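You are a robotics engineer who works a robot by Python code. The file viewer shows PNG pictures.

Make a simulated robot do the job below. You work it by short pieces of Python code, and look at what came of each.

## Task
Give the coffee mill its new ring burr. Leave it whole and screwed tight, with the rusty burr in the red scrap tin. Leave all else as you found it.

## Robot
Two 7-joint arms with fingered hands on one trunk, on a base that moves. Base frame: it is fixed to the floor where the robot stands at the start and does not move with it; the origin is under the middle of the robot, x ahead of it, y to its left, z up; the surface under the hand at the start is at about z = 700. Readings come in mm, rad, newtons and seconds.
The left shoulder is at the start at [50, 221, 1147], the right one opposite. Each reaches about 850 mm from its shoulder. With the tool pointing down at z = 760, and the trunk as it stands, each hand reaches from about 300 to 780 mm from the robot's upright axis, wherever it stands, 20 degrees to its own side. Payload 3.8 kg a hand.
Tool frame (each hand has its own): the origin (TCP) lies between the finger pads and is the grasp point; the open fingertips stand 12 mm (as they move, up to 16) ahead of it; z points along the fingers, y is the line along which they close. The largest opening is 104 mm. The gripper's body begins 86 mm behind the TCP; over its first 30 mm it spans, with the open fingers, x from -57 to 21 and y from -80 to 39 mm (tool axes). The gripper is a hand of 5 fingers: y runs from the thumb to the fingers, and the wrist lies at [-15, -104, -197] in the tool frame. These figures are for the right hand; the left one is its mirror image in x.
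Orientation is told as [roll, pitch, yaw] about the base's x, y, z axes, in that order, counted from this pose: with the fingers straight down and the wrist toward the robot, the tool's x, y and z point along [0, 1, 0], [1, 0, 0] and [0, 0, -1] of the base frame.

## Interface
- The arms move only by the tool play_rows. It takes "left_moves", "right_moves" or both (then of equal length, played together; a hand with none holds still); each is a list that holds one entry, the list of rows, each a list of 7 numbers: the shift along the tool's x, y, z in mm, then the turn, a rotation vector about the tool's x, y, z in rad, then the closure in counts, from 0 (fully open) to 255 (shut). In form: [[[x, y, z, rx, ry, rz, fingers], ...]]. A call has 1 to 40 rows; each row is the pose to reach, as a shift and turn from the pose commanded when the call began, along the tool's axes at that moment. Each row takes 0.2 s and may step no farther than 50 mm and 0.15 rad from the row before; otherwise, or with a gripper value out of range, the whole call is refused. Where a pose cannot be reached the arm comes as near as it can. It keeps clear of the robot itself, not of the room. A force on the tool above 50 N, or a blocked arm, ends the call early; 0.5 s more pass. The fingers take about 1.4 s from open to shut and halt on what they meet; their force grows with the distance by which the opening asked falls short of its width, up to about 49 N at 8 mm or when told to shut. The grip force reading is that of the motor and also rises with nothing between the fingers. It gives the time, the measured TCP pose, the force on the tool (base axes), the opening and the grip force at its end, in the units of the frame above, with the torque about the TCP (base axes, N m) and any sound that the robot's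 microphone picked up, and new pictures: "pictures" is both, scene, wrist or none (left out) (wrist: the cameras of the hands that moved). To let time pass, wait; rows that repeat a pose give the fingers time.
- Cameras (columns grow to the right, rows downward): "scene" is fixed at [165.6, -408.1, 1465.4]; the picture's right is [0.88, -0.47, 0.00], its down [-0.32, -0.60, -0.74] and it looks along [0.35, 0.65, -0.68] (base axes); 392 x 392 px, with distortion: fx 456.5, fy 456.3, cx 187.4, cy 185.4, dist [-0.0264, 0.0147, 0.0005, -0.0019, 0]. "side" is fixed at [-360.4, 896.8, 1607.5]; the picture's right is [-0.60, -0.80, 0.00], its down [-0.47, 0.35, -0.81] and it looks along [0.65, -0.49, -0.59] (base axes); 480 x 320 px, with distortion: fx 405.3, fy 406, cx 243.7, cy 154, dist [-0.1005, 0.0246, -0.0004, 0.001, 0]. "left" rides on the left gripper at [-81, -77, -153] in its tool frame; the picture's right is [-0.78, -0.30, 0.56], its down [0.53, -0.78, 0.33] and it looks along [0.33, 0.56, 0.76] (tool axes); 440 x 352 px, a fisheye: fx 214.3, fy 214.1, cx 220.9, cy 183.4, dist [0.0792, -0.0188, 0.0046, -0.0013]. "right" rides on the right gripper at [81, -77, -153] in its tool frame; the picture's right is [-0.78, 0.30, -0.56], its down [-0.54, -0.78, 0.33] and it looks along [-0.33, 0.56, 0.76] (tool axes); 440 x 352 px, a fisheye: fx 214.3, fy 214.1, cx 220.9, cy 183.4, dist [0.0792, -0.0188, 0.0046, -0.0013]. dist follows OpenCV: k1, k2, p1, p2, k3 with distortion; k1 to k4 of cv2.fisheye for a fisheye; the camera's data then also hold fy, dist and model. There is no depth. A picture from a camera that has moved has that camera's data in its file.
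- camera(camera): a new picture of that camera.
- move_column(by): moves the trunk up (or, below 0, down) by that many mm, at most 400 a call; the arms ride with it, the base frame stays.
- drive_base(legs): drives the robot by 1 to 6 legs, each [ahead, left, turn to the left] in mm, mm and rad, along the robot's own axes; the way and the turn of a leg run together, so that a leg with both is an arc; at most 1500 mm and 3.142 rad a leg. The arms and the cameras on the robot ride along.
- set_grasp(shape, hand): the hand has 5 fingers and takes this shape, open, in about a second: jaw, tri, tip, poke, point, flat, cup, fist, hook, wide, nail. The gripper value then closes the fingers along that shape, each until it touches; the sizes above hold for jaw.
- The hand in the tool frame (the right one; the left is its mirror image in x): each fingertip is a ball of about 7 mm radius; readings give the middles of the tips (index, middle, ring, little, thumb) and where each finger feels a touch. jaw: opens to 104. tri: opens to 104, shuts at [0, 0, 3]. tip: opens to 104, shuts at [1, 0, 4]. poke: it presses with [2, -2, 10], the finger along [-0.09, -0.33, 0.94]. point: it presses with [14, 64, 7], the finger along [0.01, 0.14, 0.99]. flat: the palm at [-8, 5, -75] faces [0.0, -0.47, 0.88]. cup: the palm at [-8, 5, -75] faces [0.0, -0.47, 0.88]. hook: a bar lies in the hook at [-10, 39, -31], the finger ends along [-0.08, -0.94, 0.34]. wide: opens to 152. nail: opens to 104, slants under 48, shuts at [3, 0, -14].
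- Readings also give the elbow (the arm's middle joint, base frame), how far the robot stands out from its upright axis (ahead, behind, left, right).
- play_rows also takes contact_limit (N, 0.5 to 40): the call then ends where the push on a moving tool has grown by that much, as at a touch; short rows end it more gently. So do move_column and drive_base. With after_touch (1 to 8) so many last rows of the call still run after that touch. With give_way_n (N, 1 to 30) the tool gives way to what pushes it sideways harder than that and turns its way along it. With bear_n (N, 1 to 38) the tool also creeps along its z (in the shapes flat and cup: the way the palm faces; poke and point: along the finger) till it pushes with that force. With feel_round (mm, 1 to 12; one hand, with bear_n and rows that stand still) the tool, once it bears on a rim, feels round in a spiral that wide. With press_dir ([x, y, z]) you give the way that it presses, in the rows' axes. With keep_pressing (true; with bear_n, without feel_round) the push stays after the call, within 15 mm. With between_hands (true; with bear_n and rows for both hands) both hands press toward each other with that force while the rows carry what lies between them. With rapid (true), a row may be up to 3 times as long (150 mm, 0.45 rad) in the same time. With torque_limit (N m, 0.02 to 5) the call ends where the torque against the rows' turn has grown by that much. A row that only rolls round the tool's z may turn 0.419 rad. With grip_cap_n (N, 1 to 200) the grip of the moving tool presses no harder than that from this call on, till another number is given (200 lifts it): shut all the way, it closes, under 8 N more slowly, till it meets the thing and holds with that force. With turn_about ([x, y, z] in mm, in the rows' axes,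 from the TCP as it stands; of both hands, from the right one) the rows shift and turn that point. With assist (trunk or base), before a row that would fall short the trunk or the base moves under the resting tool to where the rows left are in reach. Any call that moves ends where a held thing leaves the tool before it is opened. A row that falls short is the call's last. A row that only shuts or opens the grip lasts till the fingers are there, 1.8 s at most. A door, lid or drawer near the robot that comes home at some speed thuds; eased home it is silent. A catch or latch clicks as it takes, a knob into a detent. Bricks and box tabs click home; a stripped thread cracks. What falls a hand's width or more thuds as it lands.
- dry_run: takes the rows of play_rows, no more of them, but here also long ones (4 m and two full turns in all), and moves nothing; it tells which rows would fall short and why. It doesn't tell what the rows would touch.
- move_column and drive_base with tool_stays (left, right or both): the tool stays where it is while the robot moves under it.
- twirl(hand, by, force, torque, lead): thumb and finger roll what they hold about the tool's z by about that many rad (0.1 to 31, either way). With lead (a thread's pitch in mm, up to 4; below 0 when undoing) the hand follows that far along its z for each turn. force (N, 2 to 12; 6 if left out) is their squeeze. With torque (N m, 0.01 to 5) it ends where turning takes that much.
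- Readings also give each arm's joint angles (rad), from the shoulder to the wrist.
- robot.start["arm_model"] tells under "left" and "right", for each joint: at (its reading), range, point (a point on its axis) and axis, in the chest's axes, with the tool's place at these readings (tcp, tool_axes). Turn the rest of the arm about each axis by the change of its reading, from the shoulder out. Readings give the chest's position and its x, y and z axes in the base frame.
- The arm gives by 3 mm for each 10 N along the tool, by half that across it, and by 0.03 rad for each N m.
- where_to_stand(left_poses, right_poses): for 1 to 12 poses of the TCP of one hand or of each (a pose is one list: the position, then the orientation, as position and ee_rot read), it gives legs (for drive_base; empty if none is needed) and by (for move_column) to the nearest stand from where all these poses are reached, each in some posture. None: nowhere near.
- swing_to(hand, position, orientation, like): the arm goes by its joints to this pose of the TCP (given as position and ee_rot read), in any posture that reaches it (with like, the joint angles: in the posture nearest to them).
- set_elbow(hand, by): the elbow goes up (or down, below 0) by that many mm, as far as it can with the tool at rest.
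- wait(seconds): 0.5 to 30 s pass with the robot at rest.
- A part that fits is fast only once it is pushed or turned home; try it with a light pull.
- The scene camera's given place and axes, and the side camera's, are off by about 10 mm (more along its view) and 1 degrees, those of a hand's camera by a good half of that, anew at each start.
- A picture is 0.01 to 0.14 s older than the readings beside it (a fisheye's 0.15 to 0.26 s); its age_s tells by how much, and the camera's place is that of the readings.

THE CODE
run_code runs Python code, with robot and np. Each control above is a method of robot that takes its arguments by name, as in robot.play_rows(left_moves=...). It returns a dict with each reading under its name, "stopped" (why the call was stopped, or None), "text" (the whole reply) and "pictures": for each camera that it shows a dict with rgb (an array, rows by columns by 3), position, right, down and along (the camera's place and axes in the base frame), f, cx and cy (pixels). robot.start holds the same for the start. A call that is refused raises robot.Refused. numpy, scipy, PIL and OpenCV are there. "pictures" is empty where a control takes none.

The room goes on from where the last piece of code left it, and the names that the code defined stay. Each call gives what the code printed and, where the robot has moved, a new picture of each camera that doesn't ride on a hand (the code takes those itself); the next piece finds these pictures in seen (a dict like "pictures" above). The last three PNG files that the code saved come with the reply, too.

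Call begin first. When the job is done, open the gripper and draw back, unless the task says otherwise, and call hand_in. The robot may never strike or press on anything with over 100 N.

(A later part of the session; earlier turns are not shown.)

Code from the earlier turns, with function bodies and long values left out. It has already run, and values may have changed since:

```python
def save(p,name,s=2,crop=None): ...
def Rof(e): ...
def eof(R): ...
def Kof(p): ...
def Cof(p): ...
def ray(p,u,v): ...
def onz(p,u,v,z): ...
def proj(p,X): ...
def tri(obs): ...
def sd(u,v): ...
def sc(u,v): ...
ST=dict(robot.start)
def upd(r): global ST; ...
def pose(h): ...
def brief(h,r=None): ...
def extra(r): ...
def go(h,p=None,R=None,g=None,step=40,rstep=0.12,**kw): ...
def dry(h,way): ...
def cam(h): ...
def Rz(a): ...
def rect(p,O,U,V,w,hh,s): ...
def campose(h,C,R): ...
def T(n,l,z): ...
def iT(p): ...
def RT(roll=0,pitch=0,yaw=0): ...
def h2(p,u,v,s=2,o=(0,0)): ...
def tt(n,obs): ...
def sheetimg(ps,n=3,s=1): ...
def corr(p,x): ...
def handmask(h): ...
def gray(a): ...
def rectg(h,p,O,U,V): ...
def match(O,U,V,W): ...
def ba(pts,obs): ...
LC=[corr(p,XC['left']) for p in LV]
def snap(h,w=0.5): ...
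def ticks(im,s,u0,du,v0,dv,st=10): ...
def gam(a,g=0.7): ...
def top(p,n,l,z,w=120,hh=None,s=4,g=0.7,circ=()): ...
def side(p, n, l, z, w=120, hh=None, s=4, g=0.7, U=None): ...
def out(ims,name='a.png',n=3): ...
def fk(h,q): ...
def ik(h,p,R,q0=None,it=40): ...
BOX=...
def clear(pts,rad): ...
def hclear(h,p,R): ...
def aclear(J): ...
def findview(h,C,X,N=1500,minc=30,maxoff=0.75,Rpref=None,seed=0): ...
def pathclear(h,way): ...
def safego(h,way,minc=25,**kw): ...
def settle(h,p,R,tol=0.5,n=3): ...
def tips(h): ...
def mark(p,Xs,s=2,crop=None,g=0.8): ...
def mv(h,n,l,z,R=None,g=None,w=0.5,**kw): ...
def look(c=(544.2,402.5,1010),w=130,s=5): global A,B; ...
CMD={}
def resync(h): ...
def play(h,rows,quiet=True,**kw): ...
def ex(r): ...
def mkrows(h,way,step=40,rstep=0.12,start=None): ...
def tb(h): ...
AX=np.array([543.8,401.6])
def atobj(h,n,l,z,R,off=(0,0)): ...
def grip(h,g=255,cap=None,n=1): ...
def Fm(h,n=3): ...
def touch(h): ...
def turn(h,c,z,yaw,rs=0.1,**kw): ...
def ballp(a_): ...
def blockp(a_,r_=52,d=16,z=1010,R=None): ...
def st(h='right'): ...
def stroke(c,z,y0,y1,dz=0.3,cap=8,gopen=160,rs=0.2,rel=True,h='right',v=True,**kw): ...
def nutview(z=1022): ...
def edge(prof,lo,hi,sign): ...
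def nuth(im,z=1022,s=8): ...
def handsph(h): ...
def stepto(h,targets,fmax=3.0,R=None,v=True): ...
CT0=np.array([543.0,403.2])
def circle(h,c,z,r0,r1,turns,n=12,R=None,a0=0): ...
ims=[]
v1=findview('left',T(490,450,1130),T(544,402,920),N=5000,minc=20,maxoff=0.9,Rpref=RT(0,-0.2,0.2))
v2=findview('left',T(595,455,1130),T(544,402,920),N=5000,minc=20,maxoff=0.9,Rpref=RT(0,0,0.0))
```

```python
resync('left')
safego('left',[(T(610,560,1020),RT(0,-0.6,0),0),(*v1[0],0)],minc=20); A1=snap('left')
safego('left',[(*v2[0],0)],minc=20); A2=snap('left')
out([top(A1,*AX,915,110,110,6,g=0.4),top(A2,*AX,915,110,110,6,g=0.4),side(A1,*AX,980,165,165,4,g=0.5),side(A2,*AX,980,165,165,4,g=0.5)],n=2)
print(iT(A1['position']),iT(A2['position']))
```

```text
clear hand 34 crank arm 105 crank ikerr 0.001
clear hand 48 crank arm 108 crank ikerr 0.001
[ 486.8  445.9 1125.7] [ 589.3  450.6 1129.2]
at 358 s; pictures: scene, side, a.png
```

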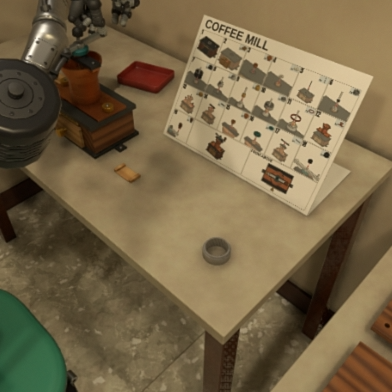

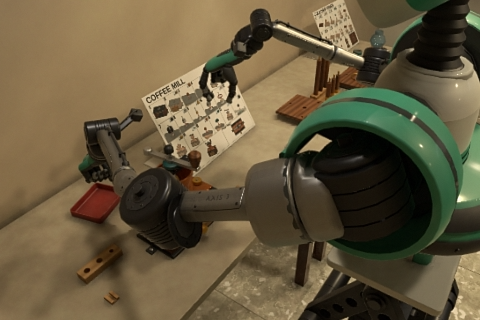

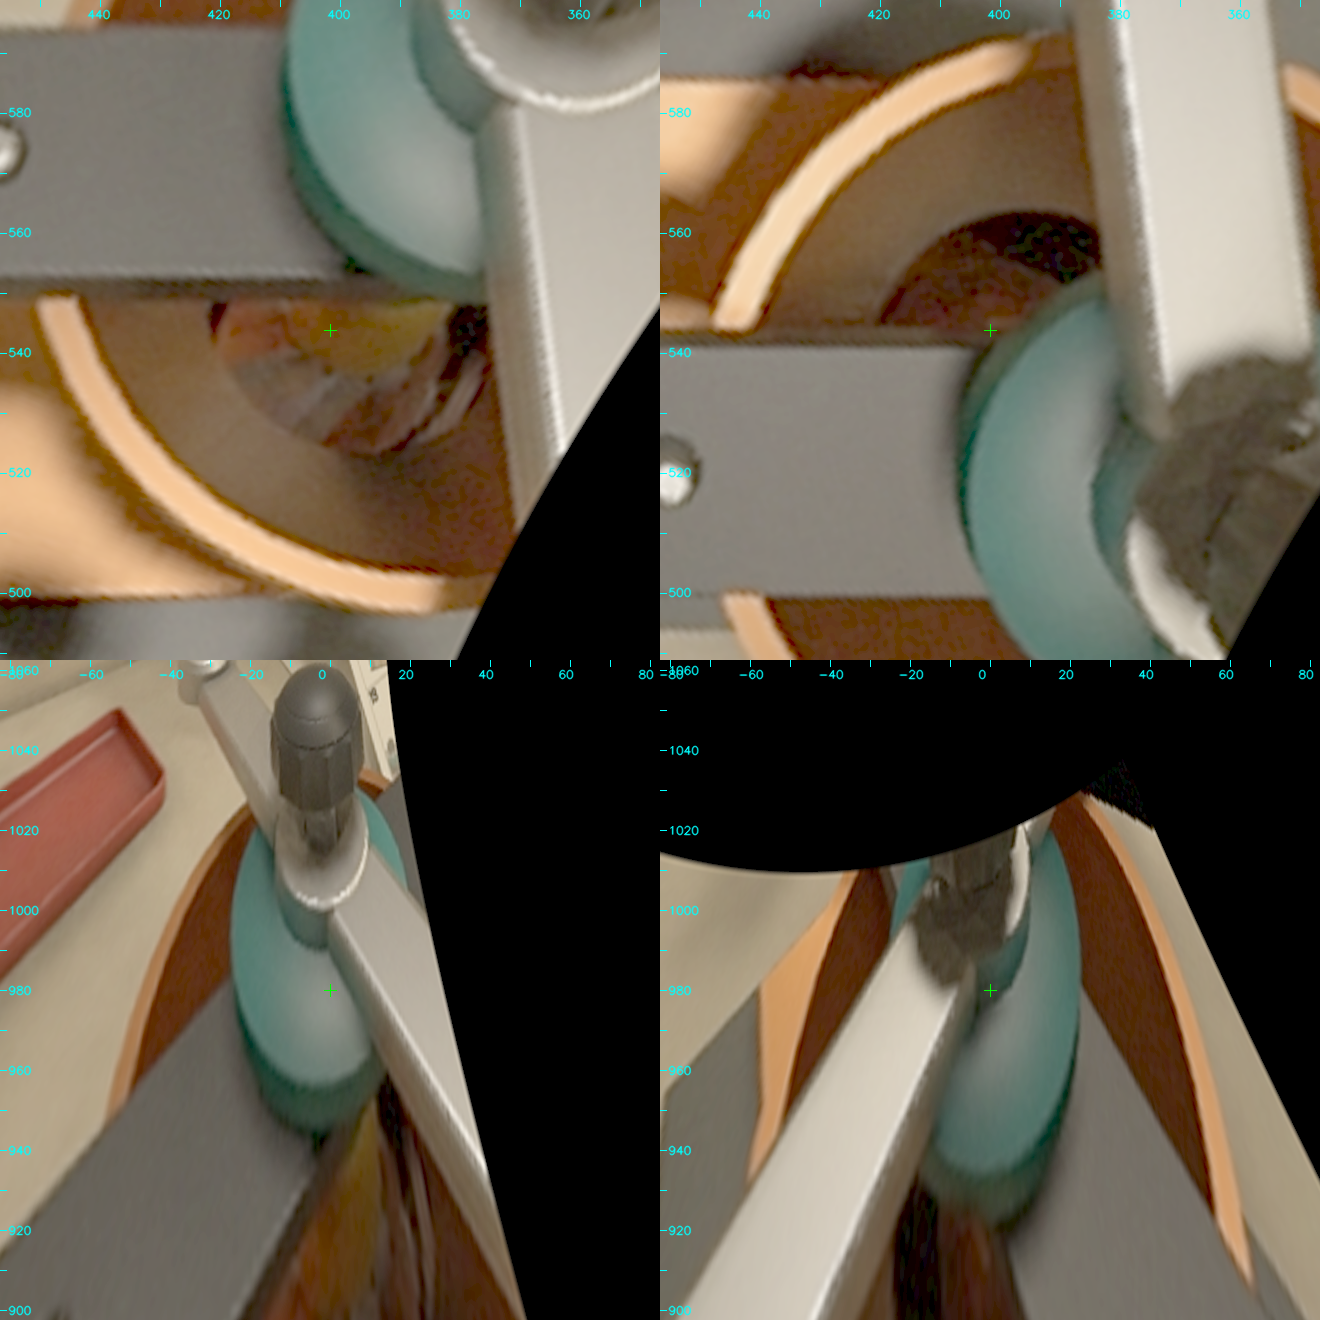

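```python
v1=findview('left',T(490,530,1030),T(544,402,975),N=8000,minc=22,maxoff=0.8,Rpref=RT(0,-0.7,-0.8))
print();v2=findview('left',T(410,445,1035),T(544,402,975),N=8000,minc=22,maxoff=0.8,Rpref=RT(0,-0.7,0.0))
```

```text
[650.2 463.3 953.9] [-0.06, -0.67, -0.82] (np.float64(30.56401837220708), 'hop') (np.float64(120.23651965280334), 'bridge') [0.73, 0.32, -0.68, 0.86, 2.06, -0.61, -1.49]
[645.8 455.8 951.9] [-0.14, -0.68, -0.79] (np.float64(24.423064054460788), 'hop') (np.float64(117.80415888325126), 'bridge') [0.74, 0.29, -0.66, 0.8, 2.09, -0.66, -1.5]
[642.9 464.5 939.3] [-0.08, -0.58, -0.83] (np.float64(27.427833612578333), 'hop') (np.float64(119.40943659165995), 'bridge') [0.78, 0.35, -0.79, 0.84, 2.04, -0.6, -1.39]
at 358 s; pictures: none, as the robot has not moved
```

```python
V1=(T(648,470,956),RT(-0.06,-0.67,-0.82))
safego('left',[(T(660,520,975),RT(-0.1,-0.4,-0.5),0),(*V1,0)],minc=20); A1=snap('left'); print(ST['left_joint angles'])
R2=RT(0,-0.8,-0.15); V2=(campose('left',T(405,452,1035),R2),R2); print(iT(V2[0]))
safego('left',[(T(630,520,975),RT(0,-0.75,-0.45),0),(*V2,0)],minc=20); A2=snap('left'); print(ST['left_joint angles'])
out([side(A1,*AX,970,130,190,5,g=0.5),side(A2,*AX,970,130,190,5,g=0.5)],n=2)
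print(iT(A1['position']),iT(A2['position']))
```

```text
clear hand 34 hop arm 120 crank ikerr 0.002
[0.71, 0.328, -0.63, 0.88, 2.012, -0.634, -1.473]
[578.7 507.7 983.6]
clear hand 29 crank arm 101 crank ikerr 0.001
[0.674, 0.749, -1.271, 1.696, 2.365, 0.787, -1.321]
[ 483.3  536.4 1026.9] [ 402.1  449.7 1028.3]
at 363 s; pictures: scene, side, a.png
```

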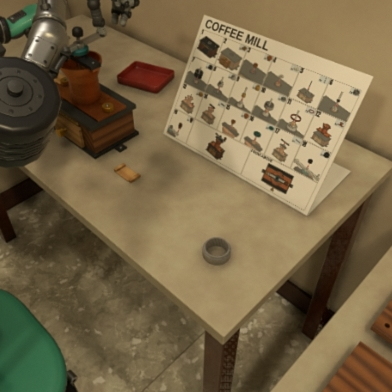

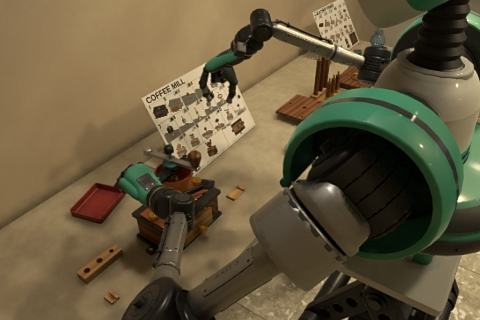

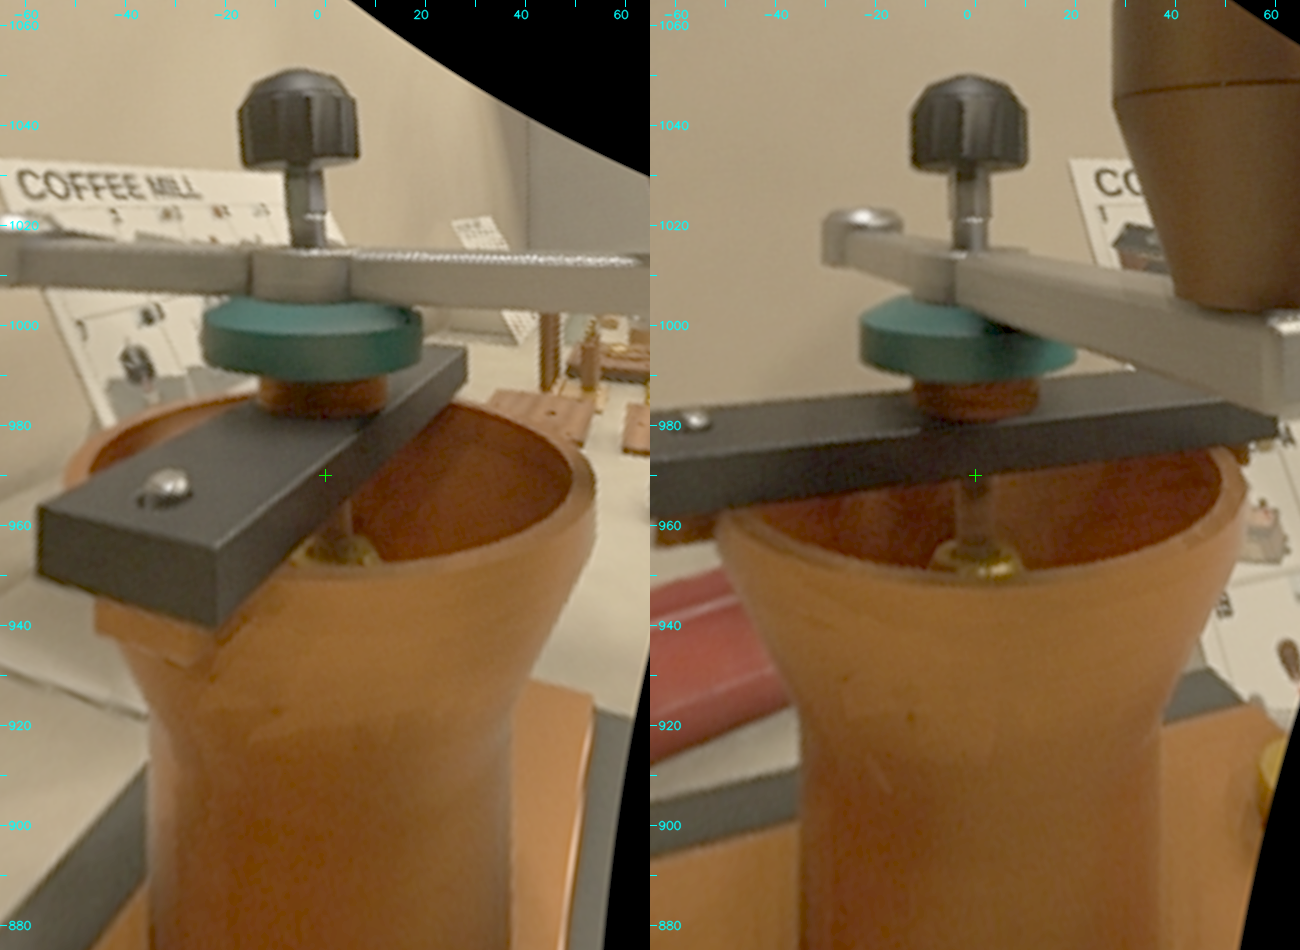

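```python
AX=np.array([543.5,401.3])
safego('left',[(T(630,520,975),RT(0,-0.75,-0.45),0),(*V1,0)],minc=20)
resync('right'); RP=RT(0,0,-0.33); yv=np.array([np.cos(-0.33),np.sin(-0.33)])
NP=AX+np.array([6.9,0.1])
play('right',mkrows('right',[(T(*(NP-3*yv),1110),RP,165)])); mv('right',*(NP-3*yv),1043,RP,165,contact_limit=3); st()
ims=[side(snap('left',0),*AX,990,70,140,4,g=0.5)]
for d in (8,11,13.5,15.5):
    if not stepto('right',[(*(NP-d*yv),1043)],4): break
    ims.append(side(snap('left',0),*AX,990,70,140,4,g=0.5))
out(ims,n=5)
```

```text
clear hand 35 crank arm 112 crank ikerr 0.001
right T [ 544.2  401.3 1042.1] d [-3.4 -1.  -0.9] e [-0.002, 0.004, -0.328] F [-0.2  0.1  0.5] M [0.03, 0.01, 0.01] gap 37.0 gf 0.0 stop None
370.9 T [ 544.2  401.3 1042.1] d [-3.4 -1.  -0.9] yaw -0.33 F [-0.2  0.1  0.5] Mz 0.01 gap 37.0 gf 0.0 
      touch None tips [[8.7, 24.7, 4.9], [-8.6, 25.3, 3.7], [-0.3, -26.8, 2.9]] 
[ 542.8  404.  1043. ] meas [ 541.4  403.7 1042.8] F [ 0.4 -0.2  0.1] gap 37.8  [[6.4, 20.3, 3.4], -, -, -, -] 
[ 540.  405. 1043.] meas [ 538.4  403.8 1041.2] F [ 0.6 -0.3  0.2] gap 37.3  [[7.5, 20.4, 4.0], -, -, -, -] 
[ 537.6  405.8 1043. ] meas [ 535.6  405.2 1041.5] F [ 1.9 -0.8  0.2] gap 35.6  [[7.3, 21.0, 3.8], [-5.8, 19.7, 4.6], -, -, -] 
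[ 535.7  406.4 1043. ] meas [ 534.7  406.1 1042.2] F [ 1.  -0.4  0.3] gap 35.7  [-, [-6.3, 22.2, 4.6], -, -, -]
at 376 s; pictures: scene, side, a.png
```

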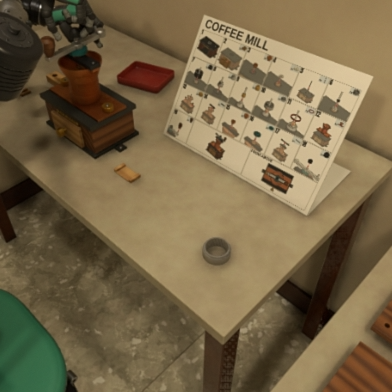

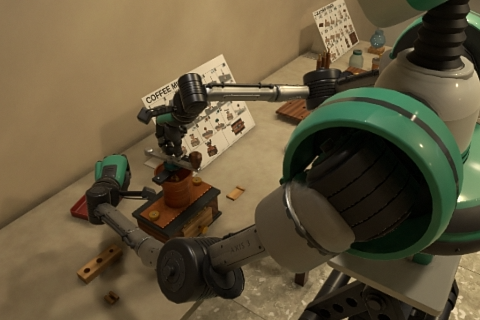

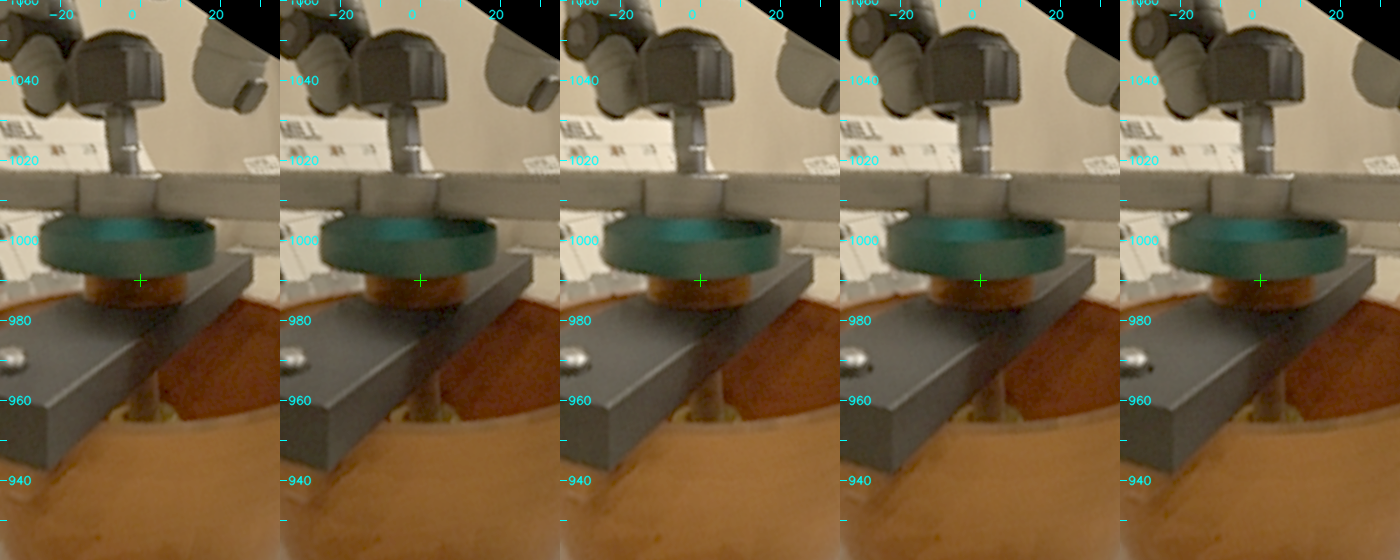

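```python
ims=[]
for d in (16.8,18.1,19.4,20.7):
    ok=stepto('right',[(*(NP-d*yv),1043)],5)
    ims.append(side(snap('left',0),*AX,995,50,120,7,g=0.5))
    if not ok: break
for im in ims: im[:,175]=(0,255,0)
out(ims,n=4)
```

```text
[ 534.5  406.8 1043. ] meas [ 532.9  406.  1041.5] F [0.7 0.2 0.5] gap 36.4  [[6.5, 22.8, 4.9], -, -, -, -] 
[ 533.3  407.3 1043. ] meas [ 530.3  406.4 1042.6] F [0.2 0.4 0.7] gap 37.6  [[6.8, 23.3, 3.2], -, -, -, -] 
[ 532.   407.7 1043. ] meas [ 530.   407.6 1043.1] F [ 1.3 -0.6 -0.2] gap 36.5  [[6.1, 23.3, 3.9], [-6.0, 22.6, 3.4], -, -, -] 
[ 530.8  408.1 1043. ] meas [ 529.   407.8 1042.6] F [ 1.7 -1.   0.7] gap 37.6  [-, [-5.1, 24.1, 9.2], -, -, -]
at 381 s; pictures: scene, side, a.png
```

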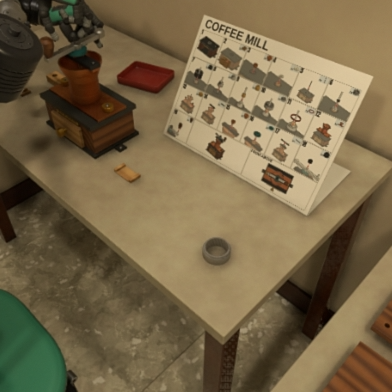

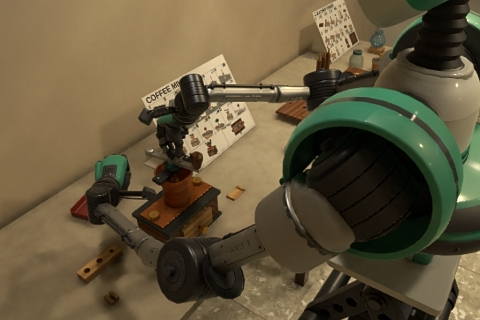

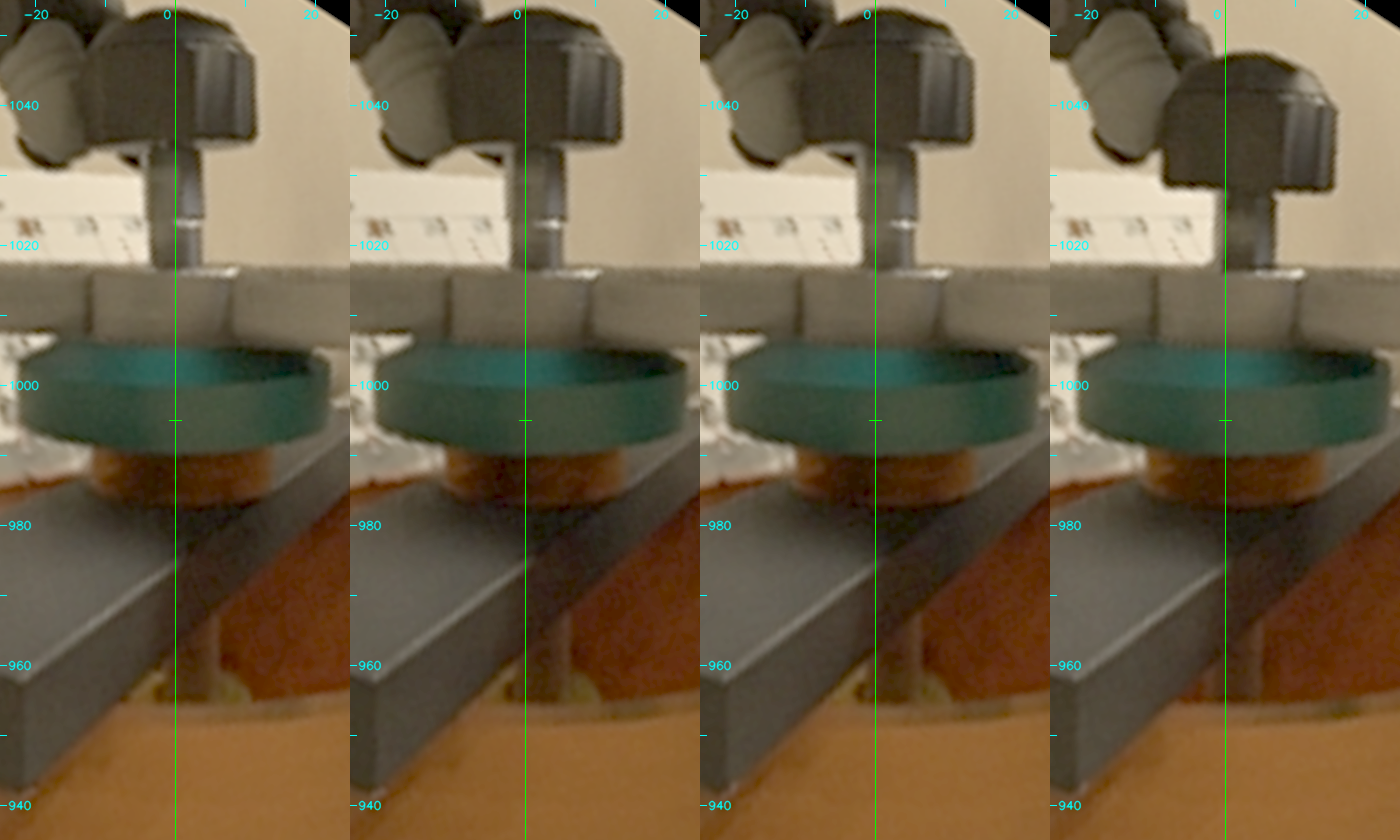

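```python
stepto('right',[(*(NP-d*yv),1043) for d in (15,8)],5)
mv('right',*(NP-8*yv),1075,RP,165)
A=snap('left'); B=snap('right',0); out([side(A,*AX,1010,80,80,8,g=0.5),top(B,*AX,1015,200,200,3.2)],n=2)
```

```text
[ 536.2  406.3 1043. ] meas [ 534.9  405.5 1043.4] F [ 0.5 -0.4  0.4] gap 37.0 None 
[ 542.8  404.  1043. ] meas [ 540.4  403.  1041.3] F [ 0.  -0.6 -0.1] gap 37.0 None 
right T [ 540.1  402.5 1075.1] d [-2.7 -1.5  0.1] e [-0.002, 0.004, -0.328] F [ 0.2  0.2 -0.4] M [-0.04, 0.03, 0.0] gap 37.0 gf 0.0 stop None
at 385 s; pictures: scene, side, a.png
```

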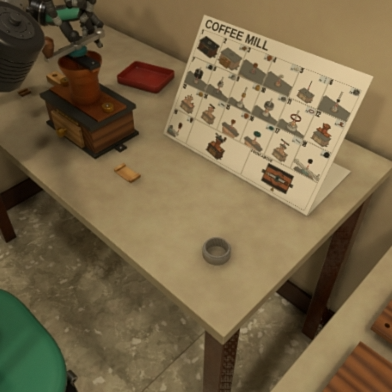

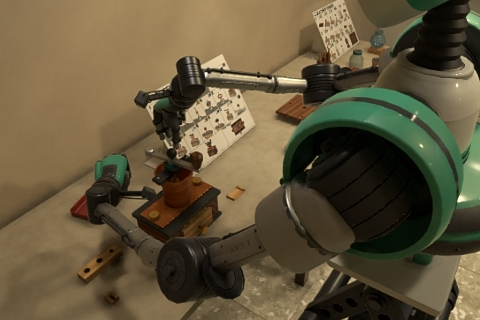

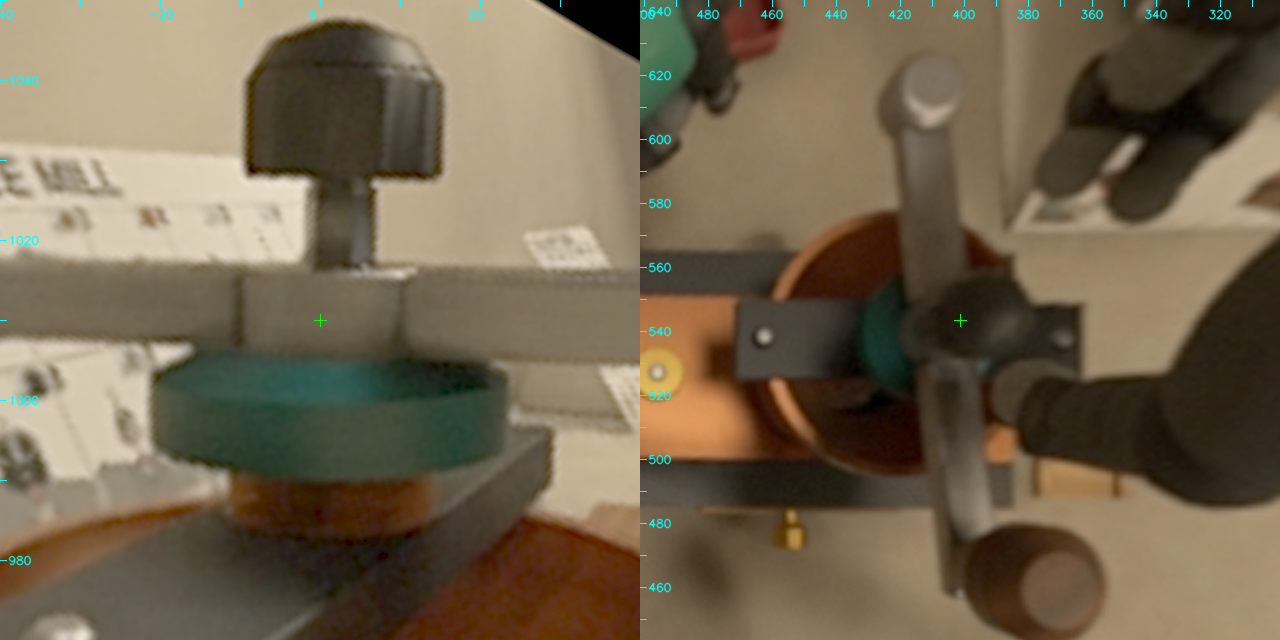

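```python
BL=np.array([543.8,486.0]); BR=np.array([543.8,318.0])
R3=RT(0,-0.55,0.0); V3=(campose('left',T(440,560,950),R3),R3); print(iT(V3[0]))
safego('left',[(T(630,560,990),RT(0,-0.65,-0.4),0),(T(590,640,950),R3,0),(*V3,0)],minc=20); A=snap('left'); print(iT(A['position']))
out([side(A,*BL,880,70,70,9,g=0.6),top(A,*BL,878,140,140,4.5),top(LC[5],*BL,878,140,140,4.5),top(LC[4],*BL,878,140,140,4.5)],n=2); save(A,'l.png')
```

```text
[585.6 641.  859.8]
clear hand 44 hop arm 129 base ikerr 0.001
[437.  556.1 945. ]
at 388 s; pictures: scene, side, a.png, l.png
```

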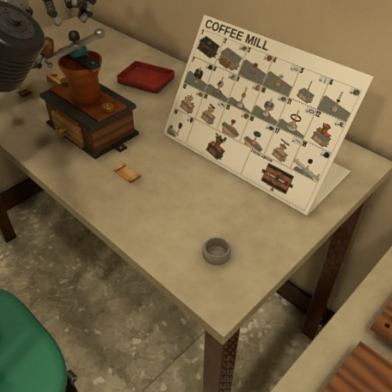

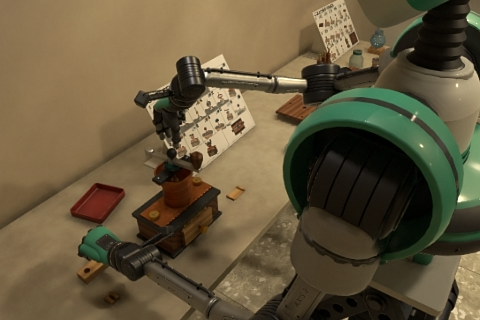

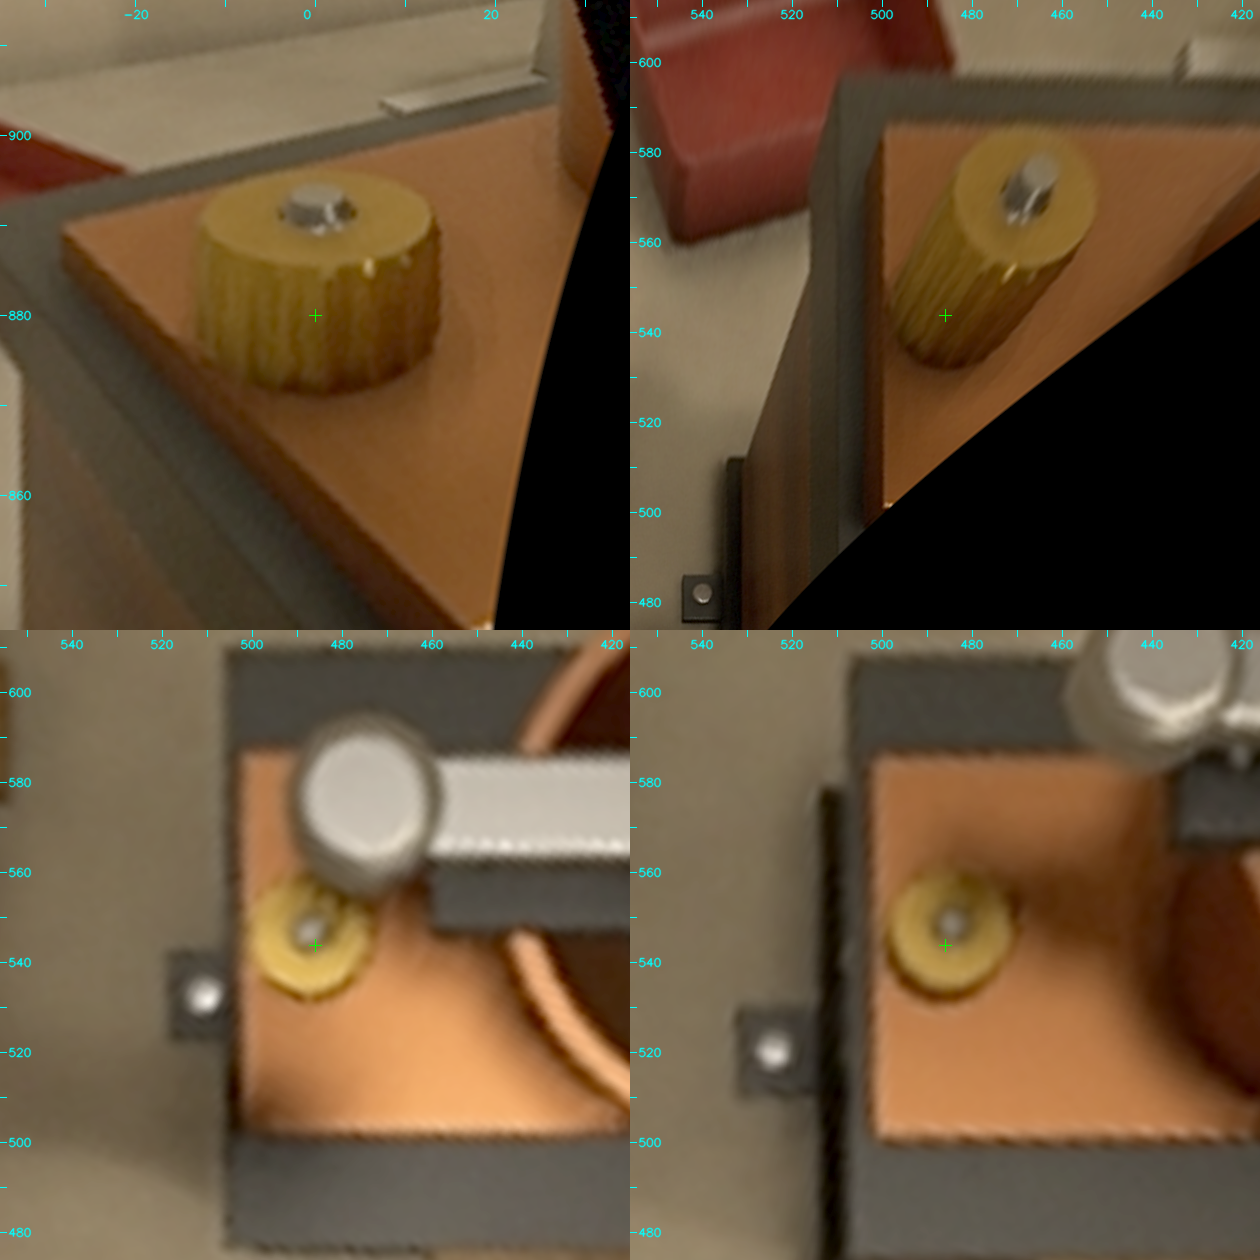

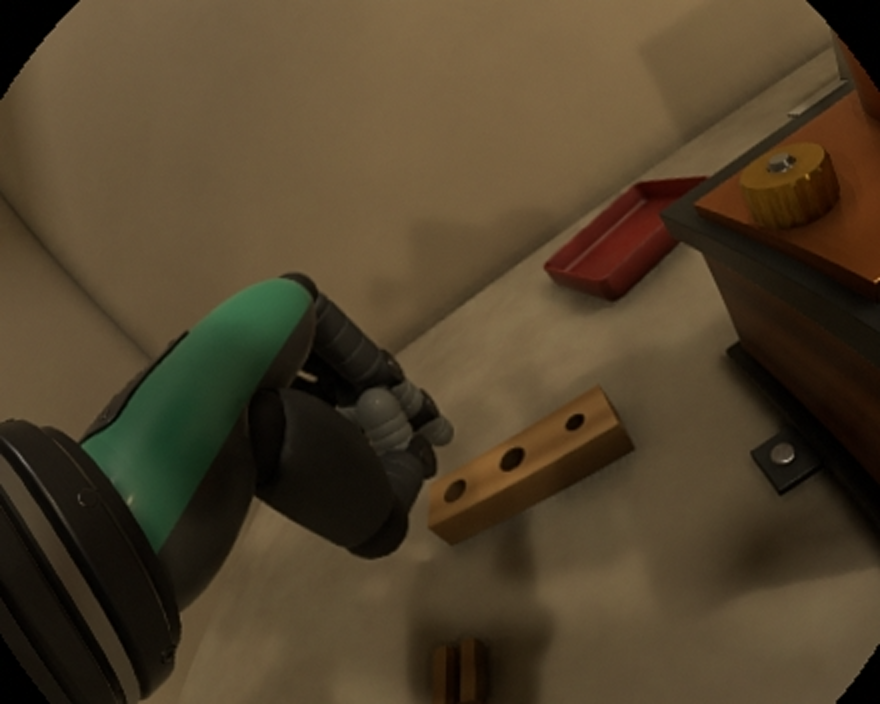

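```python
go('left',T(520,600,880),RT(0,-0.15,0),0); upd(robot.wait(seconds=0.5)); resync('left'); tb('left'); print(ST['left_joint angles'],ST['left_elbow'])
mv('left',520,600,810,None,0,contact_limit=3)
mv('left',520,600,770,None,0,contact_limit=2)
print(iT(tips('left')[0]),touch('left'))
```

```text
left T [519.2 598.5 881.1] d [0. 0. 0.] e [-0.004, -0.154, 0.002] F [0.2 0.3 1.4] M [0.02, 0.01, -0.04] gap 0.0 gf 0.0 stop None
[0.073, 0.213, -0.171, 1.695, 0.052, -0.934, 0.243] [-143.7, 656.4, 1040.1]
left T [522.7 601.3 808.9] d [ 2.7  1.3 -1.1] e [-0.004, -0.154, 0.002] F [-0.1 -0.1 -0.2] M [0.0, 0.01, 0.01] gap 0.0 gf 0.1 stop None
left T [522.9 601.7 789.8] d [-0.3 -0.1  0. ] e [-0.004, -0.154, 0.002] F [ 0.   0.1 -0.7] M [-0.02, 0.0, -0.02] gap 0.0 gf 0.0 stop stopped in row 1 (left hand): the force on the tool changed by as much as was asked; the commanded pose now lies on the row's line, as far along as the tool got
   > stopped in row 1 (left hand): the force on the tool changed by as much as was asked; the commanded pose now lies on the row's line, as far along as the tool got
[522.5 598.6 787.5] None
at 396 s; pictures: scene, side
```

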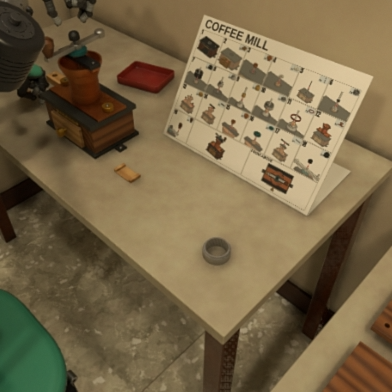

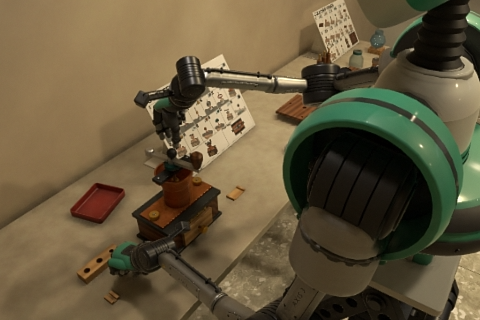

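```python
print(ST['chest position'],ST['trunk travel left (down, up)']); tb('right')
p=iT(CMD['left'][0])
for i in range(1,14):
    ok=stepto('left',[(p[0],p[1],p[2]-i)],4)
    if not ok: break
z=p[2]-i; print(iT(tips('left')[0]))
for d in (2,4,7,10,14):
    stepto('left',[(p[0],p[1]+d,z)],15)
for i in range(3): upd(robot.wait(seconds=1)); st('left')
mv('left',p[0],p[1]+14,830)
```

```text
[-144.0, 367.0, 1325.1] [-395.0, 61.0]
right T [ 540.4  402.6 1075.4] d [-2.4 -1.3  0.4] e [-0.002, 0.004, -0.328] F [-0.4 -0.5  0. ] M [0.01, 0.02, 0.01] gap 37.0 gf 0.1 stop stopped in row 1 (left hand): the force on the tool changed by as much as was asked; the commanded pose now lies on the row's line, as far along as the tool got
[523.2 601.8 788.8] meas [521.6 602.  789. ] F [ 0.2 -0.2  3.2] gap 0.0  [[-5.0, 3.1, 10.2], -, -, -, -] 
[523.2 601.8 787.8] meas [521.5 601.4 790.3] F [-0.7 -1.1  6.3] gap 0.0  [[-3.7, 6.9, 10.0], -, -, -, -] 
HALT
[524.8 599.4 787.3]
[523.2 603.8 787.8] meas [524.  602.5 791.3] F [ 1.8 -1.2  5.3] gap 0.0  [[-5.7, 4.3, 11.2], -, -, -, -] 
[523.2 605.8 787.8] meas [522.  605.  789.7] F [ 0.7 -0.5  3.9] gap 0.0  [[-5.3, 1.3, 10.2], -, -, -, -] 
[523.2 608.8 787.8] meas [522.  606.6 790.3] F [-1.7 -2.2  4.8] gap 0.0  [[-5.2, 3.0, 10.5], -, -, -, -] 
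[523.2 611.8 787.8] meas [521.6 609.6 789.9] F [-0.5 -2.   5.3] gap 0.0  [[-5.0, 3.6, 10.8], -, -, -, -] 
[523.2 615.8 787.8] meas [522.3 613.7 789.9] F [-1.5 -2.8  6.7] gap 0.0  [[-4.6, 6.2, 11.9], -, -, -, -] 
405.4 T [522.2 614.4 790.2] d [-1.  -1.4  2.4] yaw 0.0 F [ 0.4 -2.   5.4] Mz -0.02 gap 0.0 gf 0.0 
      touch  [[-4.8, 4.5, 11.1], -, -, -, -] tips [[-2.4, 1.3, 2.9], [9.1, -4.3, -47.1], [-6.0, -3.2, -41.1]] 
406.4 T [522.4 614.4 790.4] d [-0.8 -1.4  2.6] yaw 0.0 F [ 1.8 -1.1  5.5] Mz -0.03 gap 0.0 gf 0.0 
      touch  [[-5.1, 5.4, 11.1], -, -, -, -] tips [[-2.4, 1.3, 2.9], [9.1, -4.3, -47.1], [-6.0, -3.2, -41.1]] 
407.4 T [522.3 616.  789.8] d [-0.9  0.3  2. ] yaw 0.0 F [ 2.  -0.9  5. ] Mz 0.0 gap 0.0 gf 0.1 
      touch  [[-5.0, 4.3, 11.2], -, -, -, -] tips [[-2.4, 1.3, 2.9], [9.1, -4.3, -47.1], [-6.0, -3.2, -41.1]] 
left T [519.7 616.4 828.7] d [-3.5  0.7 -1.3] e [-0.004, -0.153, 0.003] F [ 1.1 -0.1 -0.5] M [0.01, -0.01, 0.0] gap 0.0 gf 0.1 stop None
at 409 s; pictures: scene, side
```

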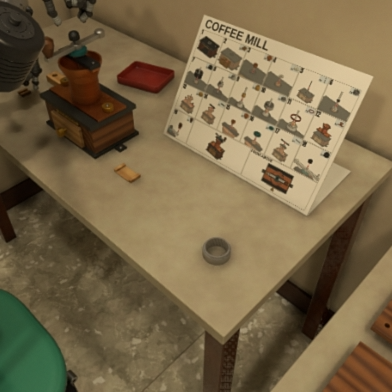

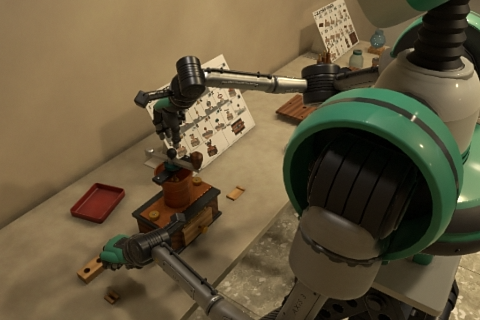

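```python
ZT=779.5
resync('left'); go('left',T(495,560,900),RT(0,0,0),0); mv('left',495,530,872.5,None,0,contact_limit=3)
for l_ in np.arange(516,500,-1.5):
    if not stepto('left',[(495,l_,872.5)],3.5): break
for d in (2,4,6,9,12,15): stepto('left',[(495+d,l_,872.5)],12)
for i in range(3): upd(robot.wait(seconds=1)); st('left')
mv('left',510,560,880)
```

```text
left T [496.  528.  872.7] d [ 1.  -2.   0.2] e [0.0, -0.003, -0.002] F [ 0.6 -0.2 -0.1] M [0.0, 0.01, 0.0] gap 0.0 gf 0.0 stop None
[495.  516.  872.5] meas [495.1 516.  873.2] F [-0.3  2.7  0.3] gap 0.0  [[-6.5, 2.0, 2.3], -, -, -, -] 
[495.  514.5 872.5] meas [496.6 515.1 872.6] F [-0.4  4.5  0.3] gap 0.0  [[-6.8, 0.7, 1.0], -, -, -, -] 
HALT
[497.  514.5 872.5] meas [498.5 515.4 873.1] F [-0.3  3.6 -0.3] gap 0.0  [[-8.4, 1.0, 0.6], -, -, -, -] 
[499.  514.5 872.5] meas [499.6 515.3 873.3] F [ 0.   4.1 -0.6] gap 0.0  [[-6.8, 2.5, 1.0], -, -, -, -] 
[501.  514.5 872.5] meas [501.9 515.2 872.4] F [-1.4  4.7 -0.1] gap 0.0  [[-6.9, 0.7, 0.9], -, -, -, -] 
[504.  514.5 872.5] meas [504.6 515.3 872.5] F [-0.7  3.8  0.5] gap 0.0  [[-7.4, 2.3, 0.7], -, -, -, -] 
[507.  514.5 872.5] meas [508.9 513.9 872.7] F [-0.5  4.5  0.4] gap 0.0  [[-6.9, 3.9, 2.1], -, -, -, -] 
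[510.  514.5 872.5] meas [510.8 515.9 872.3] F [1.5 3.1 0.3] gap 0.0  [[-8.7, 1.0, 2.3], -, -, -, -] 
423.2 T [510.8 516.  872.7] d [0.8 1.5 0.2] yaw -0.0 F [0.6 4.9 0.3] Mz 0.02 gap 0.0 gf 0.1 
      touch  [[-8.0, -2.4, 2.0], -, -, -, -] tips [[-2.7, -3.4, 2.2], [9.1, -4.3, -47.1], [-6.0, -3.2, -41.1]] 
424.2 T [511.2 515.1 873.1] d [1.2 0.6 0.6] yaw -0.0 F [2.  5.5 0.5] Mz 0.01 gap 0.0 gf 0.1 
      touch  [[-7.8, -4.1, 1.0], -, -, -, -] tips [[-3.1, -4.1, 1.5], [9.1, -4.3, -47.1], [-6.0, -3.2, -41.1]] 
425.2 T [510.9 515.  875.2] d [0.9 0.5 2.7] yaw -0.0 F [0.8 3.8 2.4] Mz -0.05 gap 0.0 gf 0.1 
      touch  [[-8.1, -8.9, 3.6], -, -, -, -] tips [[-4.5, -8.5, -2.1], [9.1, -4.3, -47.1], [-6.0, -3.2, -41.1]] 
left T [509.4 559.9 880.8] d [-0.6 -0.1  0.8] e [0.0, -0.004, -0.001] F [-0.4  0.  -0.5] M [0.0, -0.01, 0.02] gap 0.0 gf 0.1 stop None
at 427 s; pictures: scene, side
```

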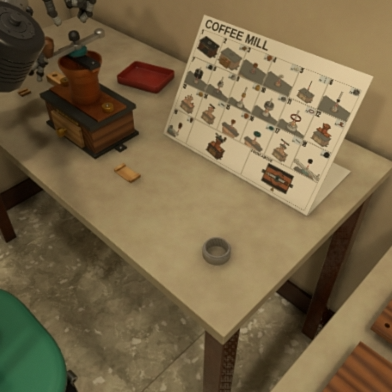

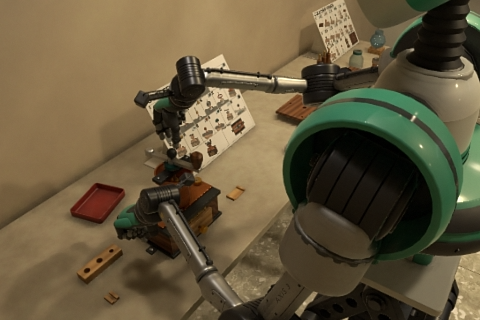

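```python
resync('right'); resync('left')
go('left',T(500,620,1000),RT(0,-0.3,0),0)
turn('right',(540,400),1110,-0.1)
play('right',mkrows('right',[(T(480,200,1100),RT(0,0,-0.1),0),(T(480,0,960),RT(0,0,-0.1),0),(T(472,-95,860),RT(0,0,0),0)]),quiet=False)
B1=snap('right'); tb('right')
mv('right',520,-140,850,RT(0,0,0.0),0); B2=snap('right',0)
out([top(B1,468,-98,800,100,100,6),top(B2,468,-98,800,100,100,6),side(B1,468,-98,790,100,100,6),side(B2,468,-98,790,100,100,6)],n=2); print(iT(B1['position']),iT(B2['position']))
```

```text
right T [472.7 -92.8 858.6] d [ 0.7  2.2 -1.4] e [-0.005, 0.002, -0.001] F [0.1 0.5 0. ] M [-0.01, 0.01, 0.0] gap 96.7 gf 0.1 stop None
right T [472.7 -92.7 858.6] d [ 0.7  2.3 -1.4] e [-0.005, 0.002, -0.001] F [-0.4  0.5  0. ] M [0.03, 0.02, 0.01] gap 96.7 gf 0.0 stop None
right T [ 521.5 -139.4  848.9] d [ 1.5  0.6 -1.1] e [-0.006, 0.002, -0.001] F [ 0.5 -0.8 -0.8] M [0.01, 0.01, -0.01] gap 96.7 gf 0.1 stop None
[ 399.6   -7.6 1005. ] [446.9 -53.4 996.5]
at 436 s; pictures: scene, side, a.png
```

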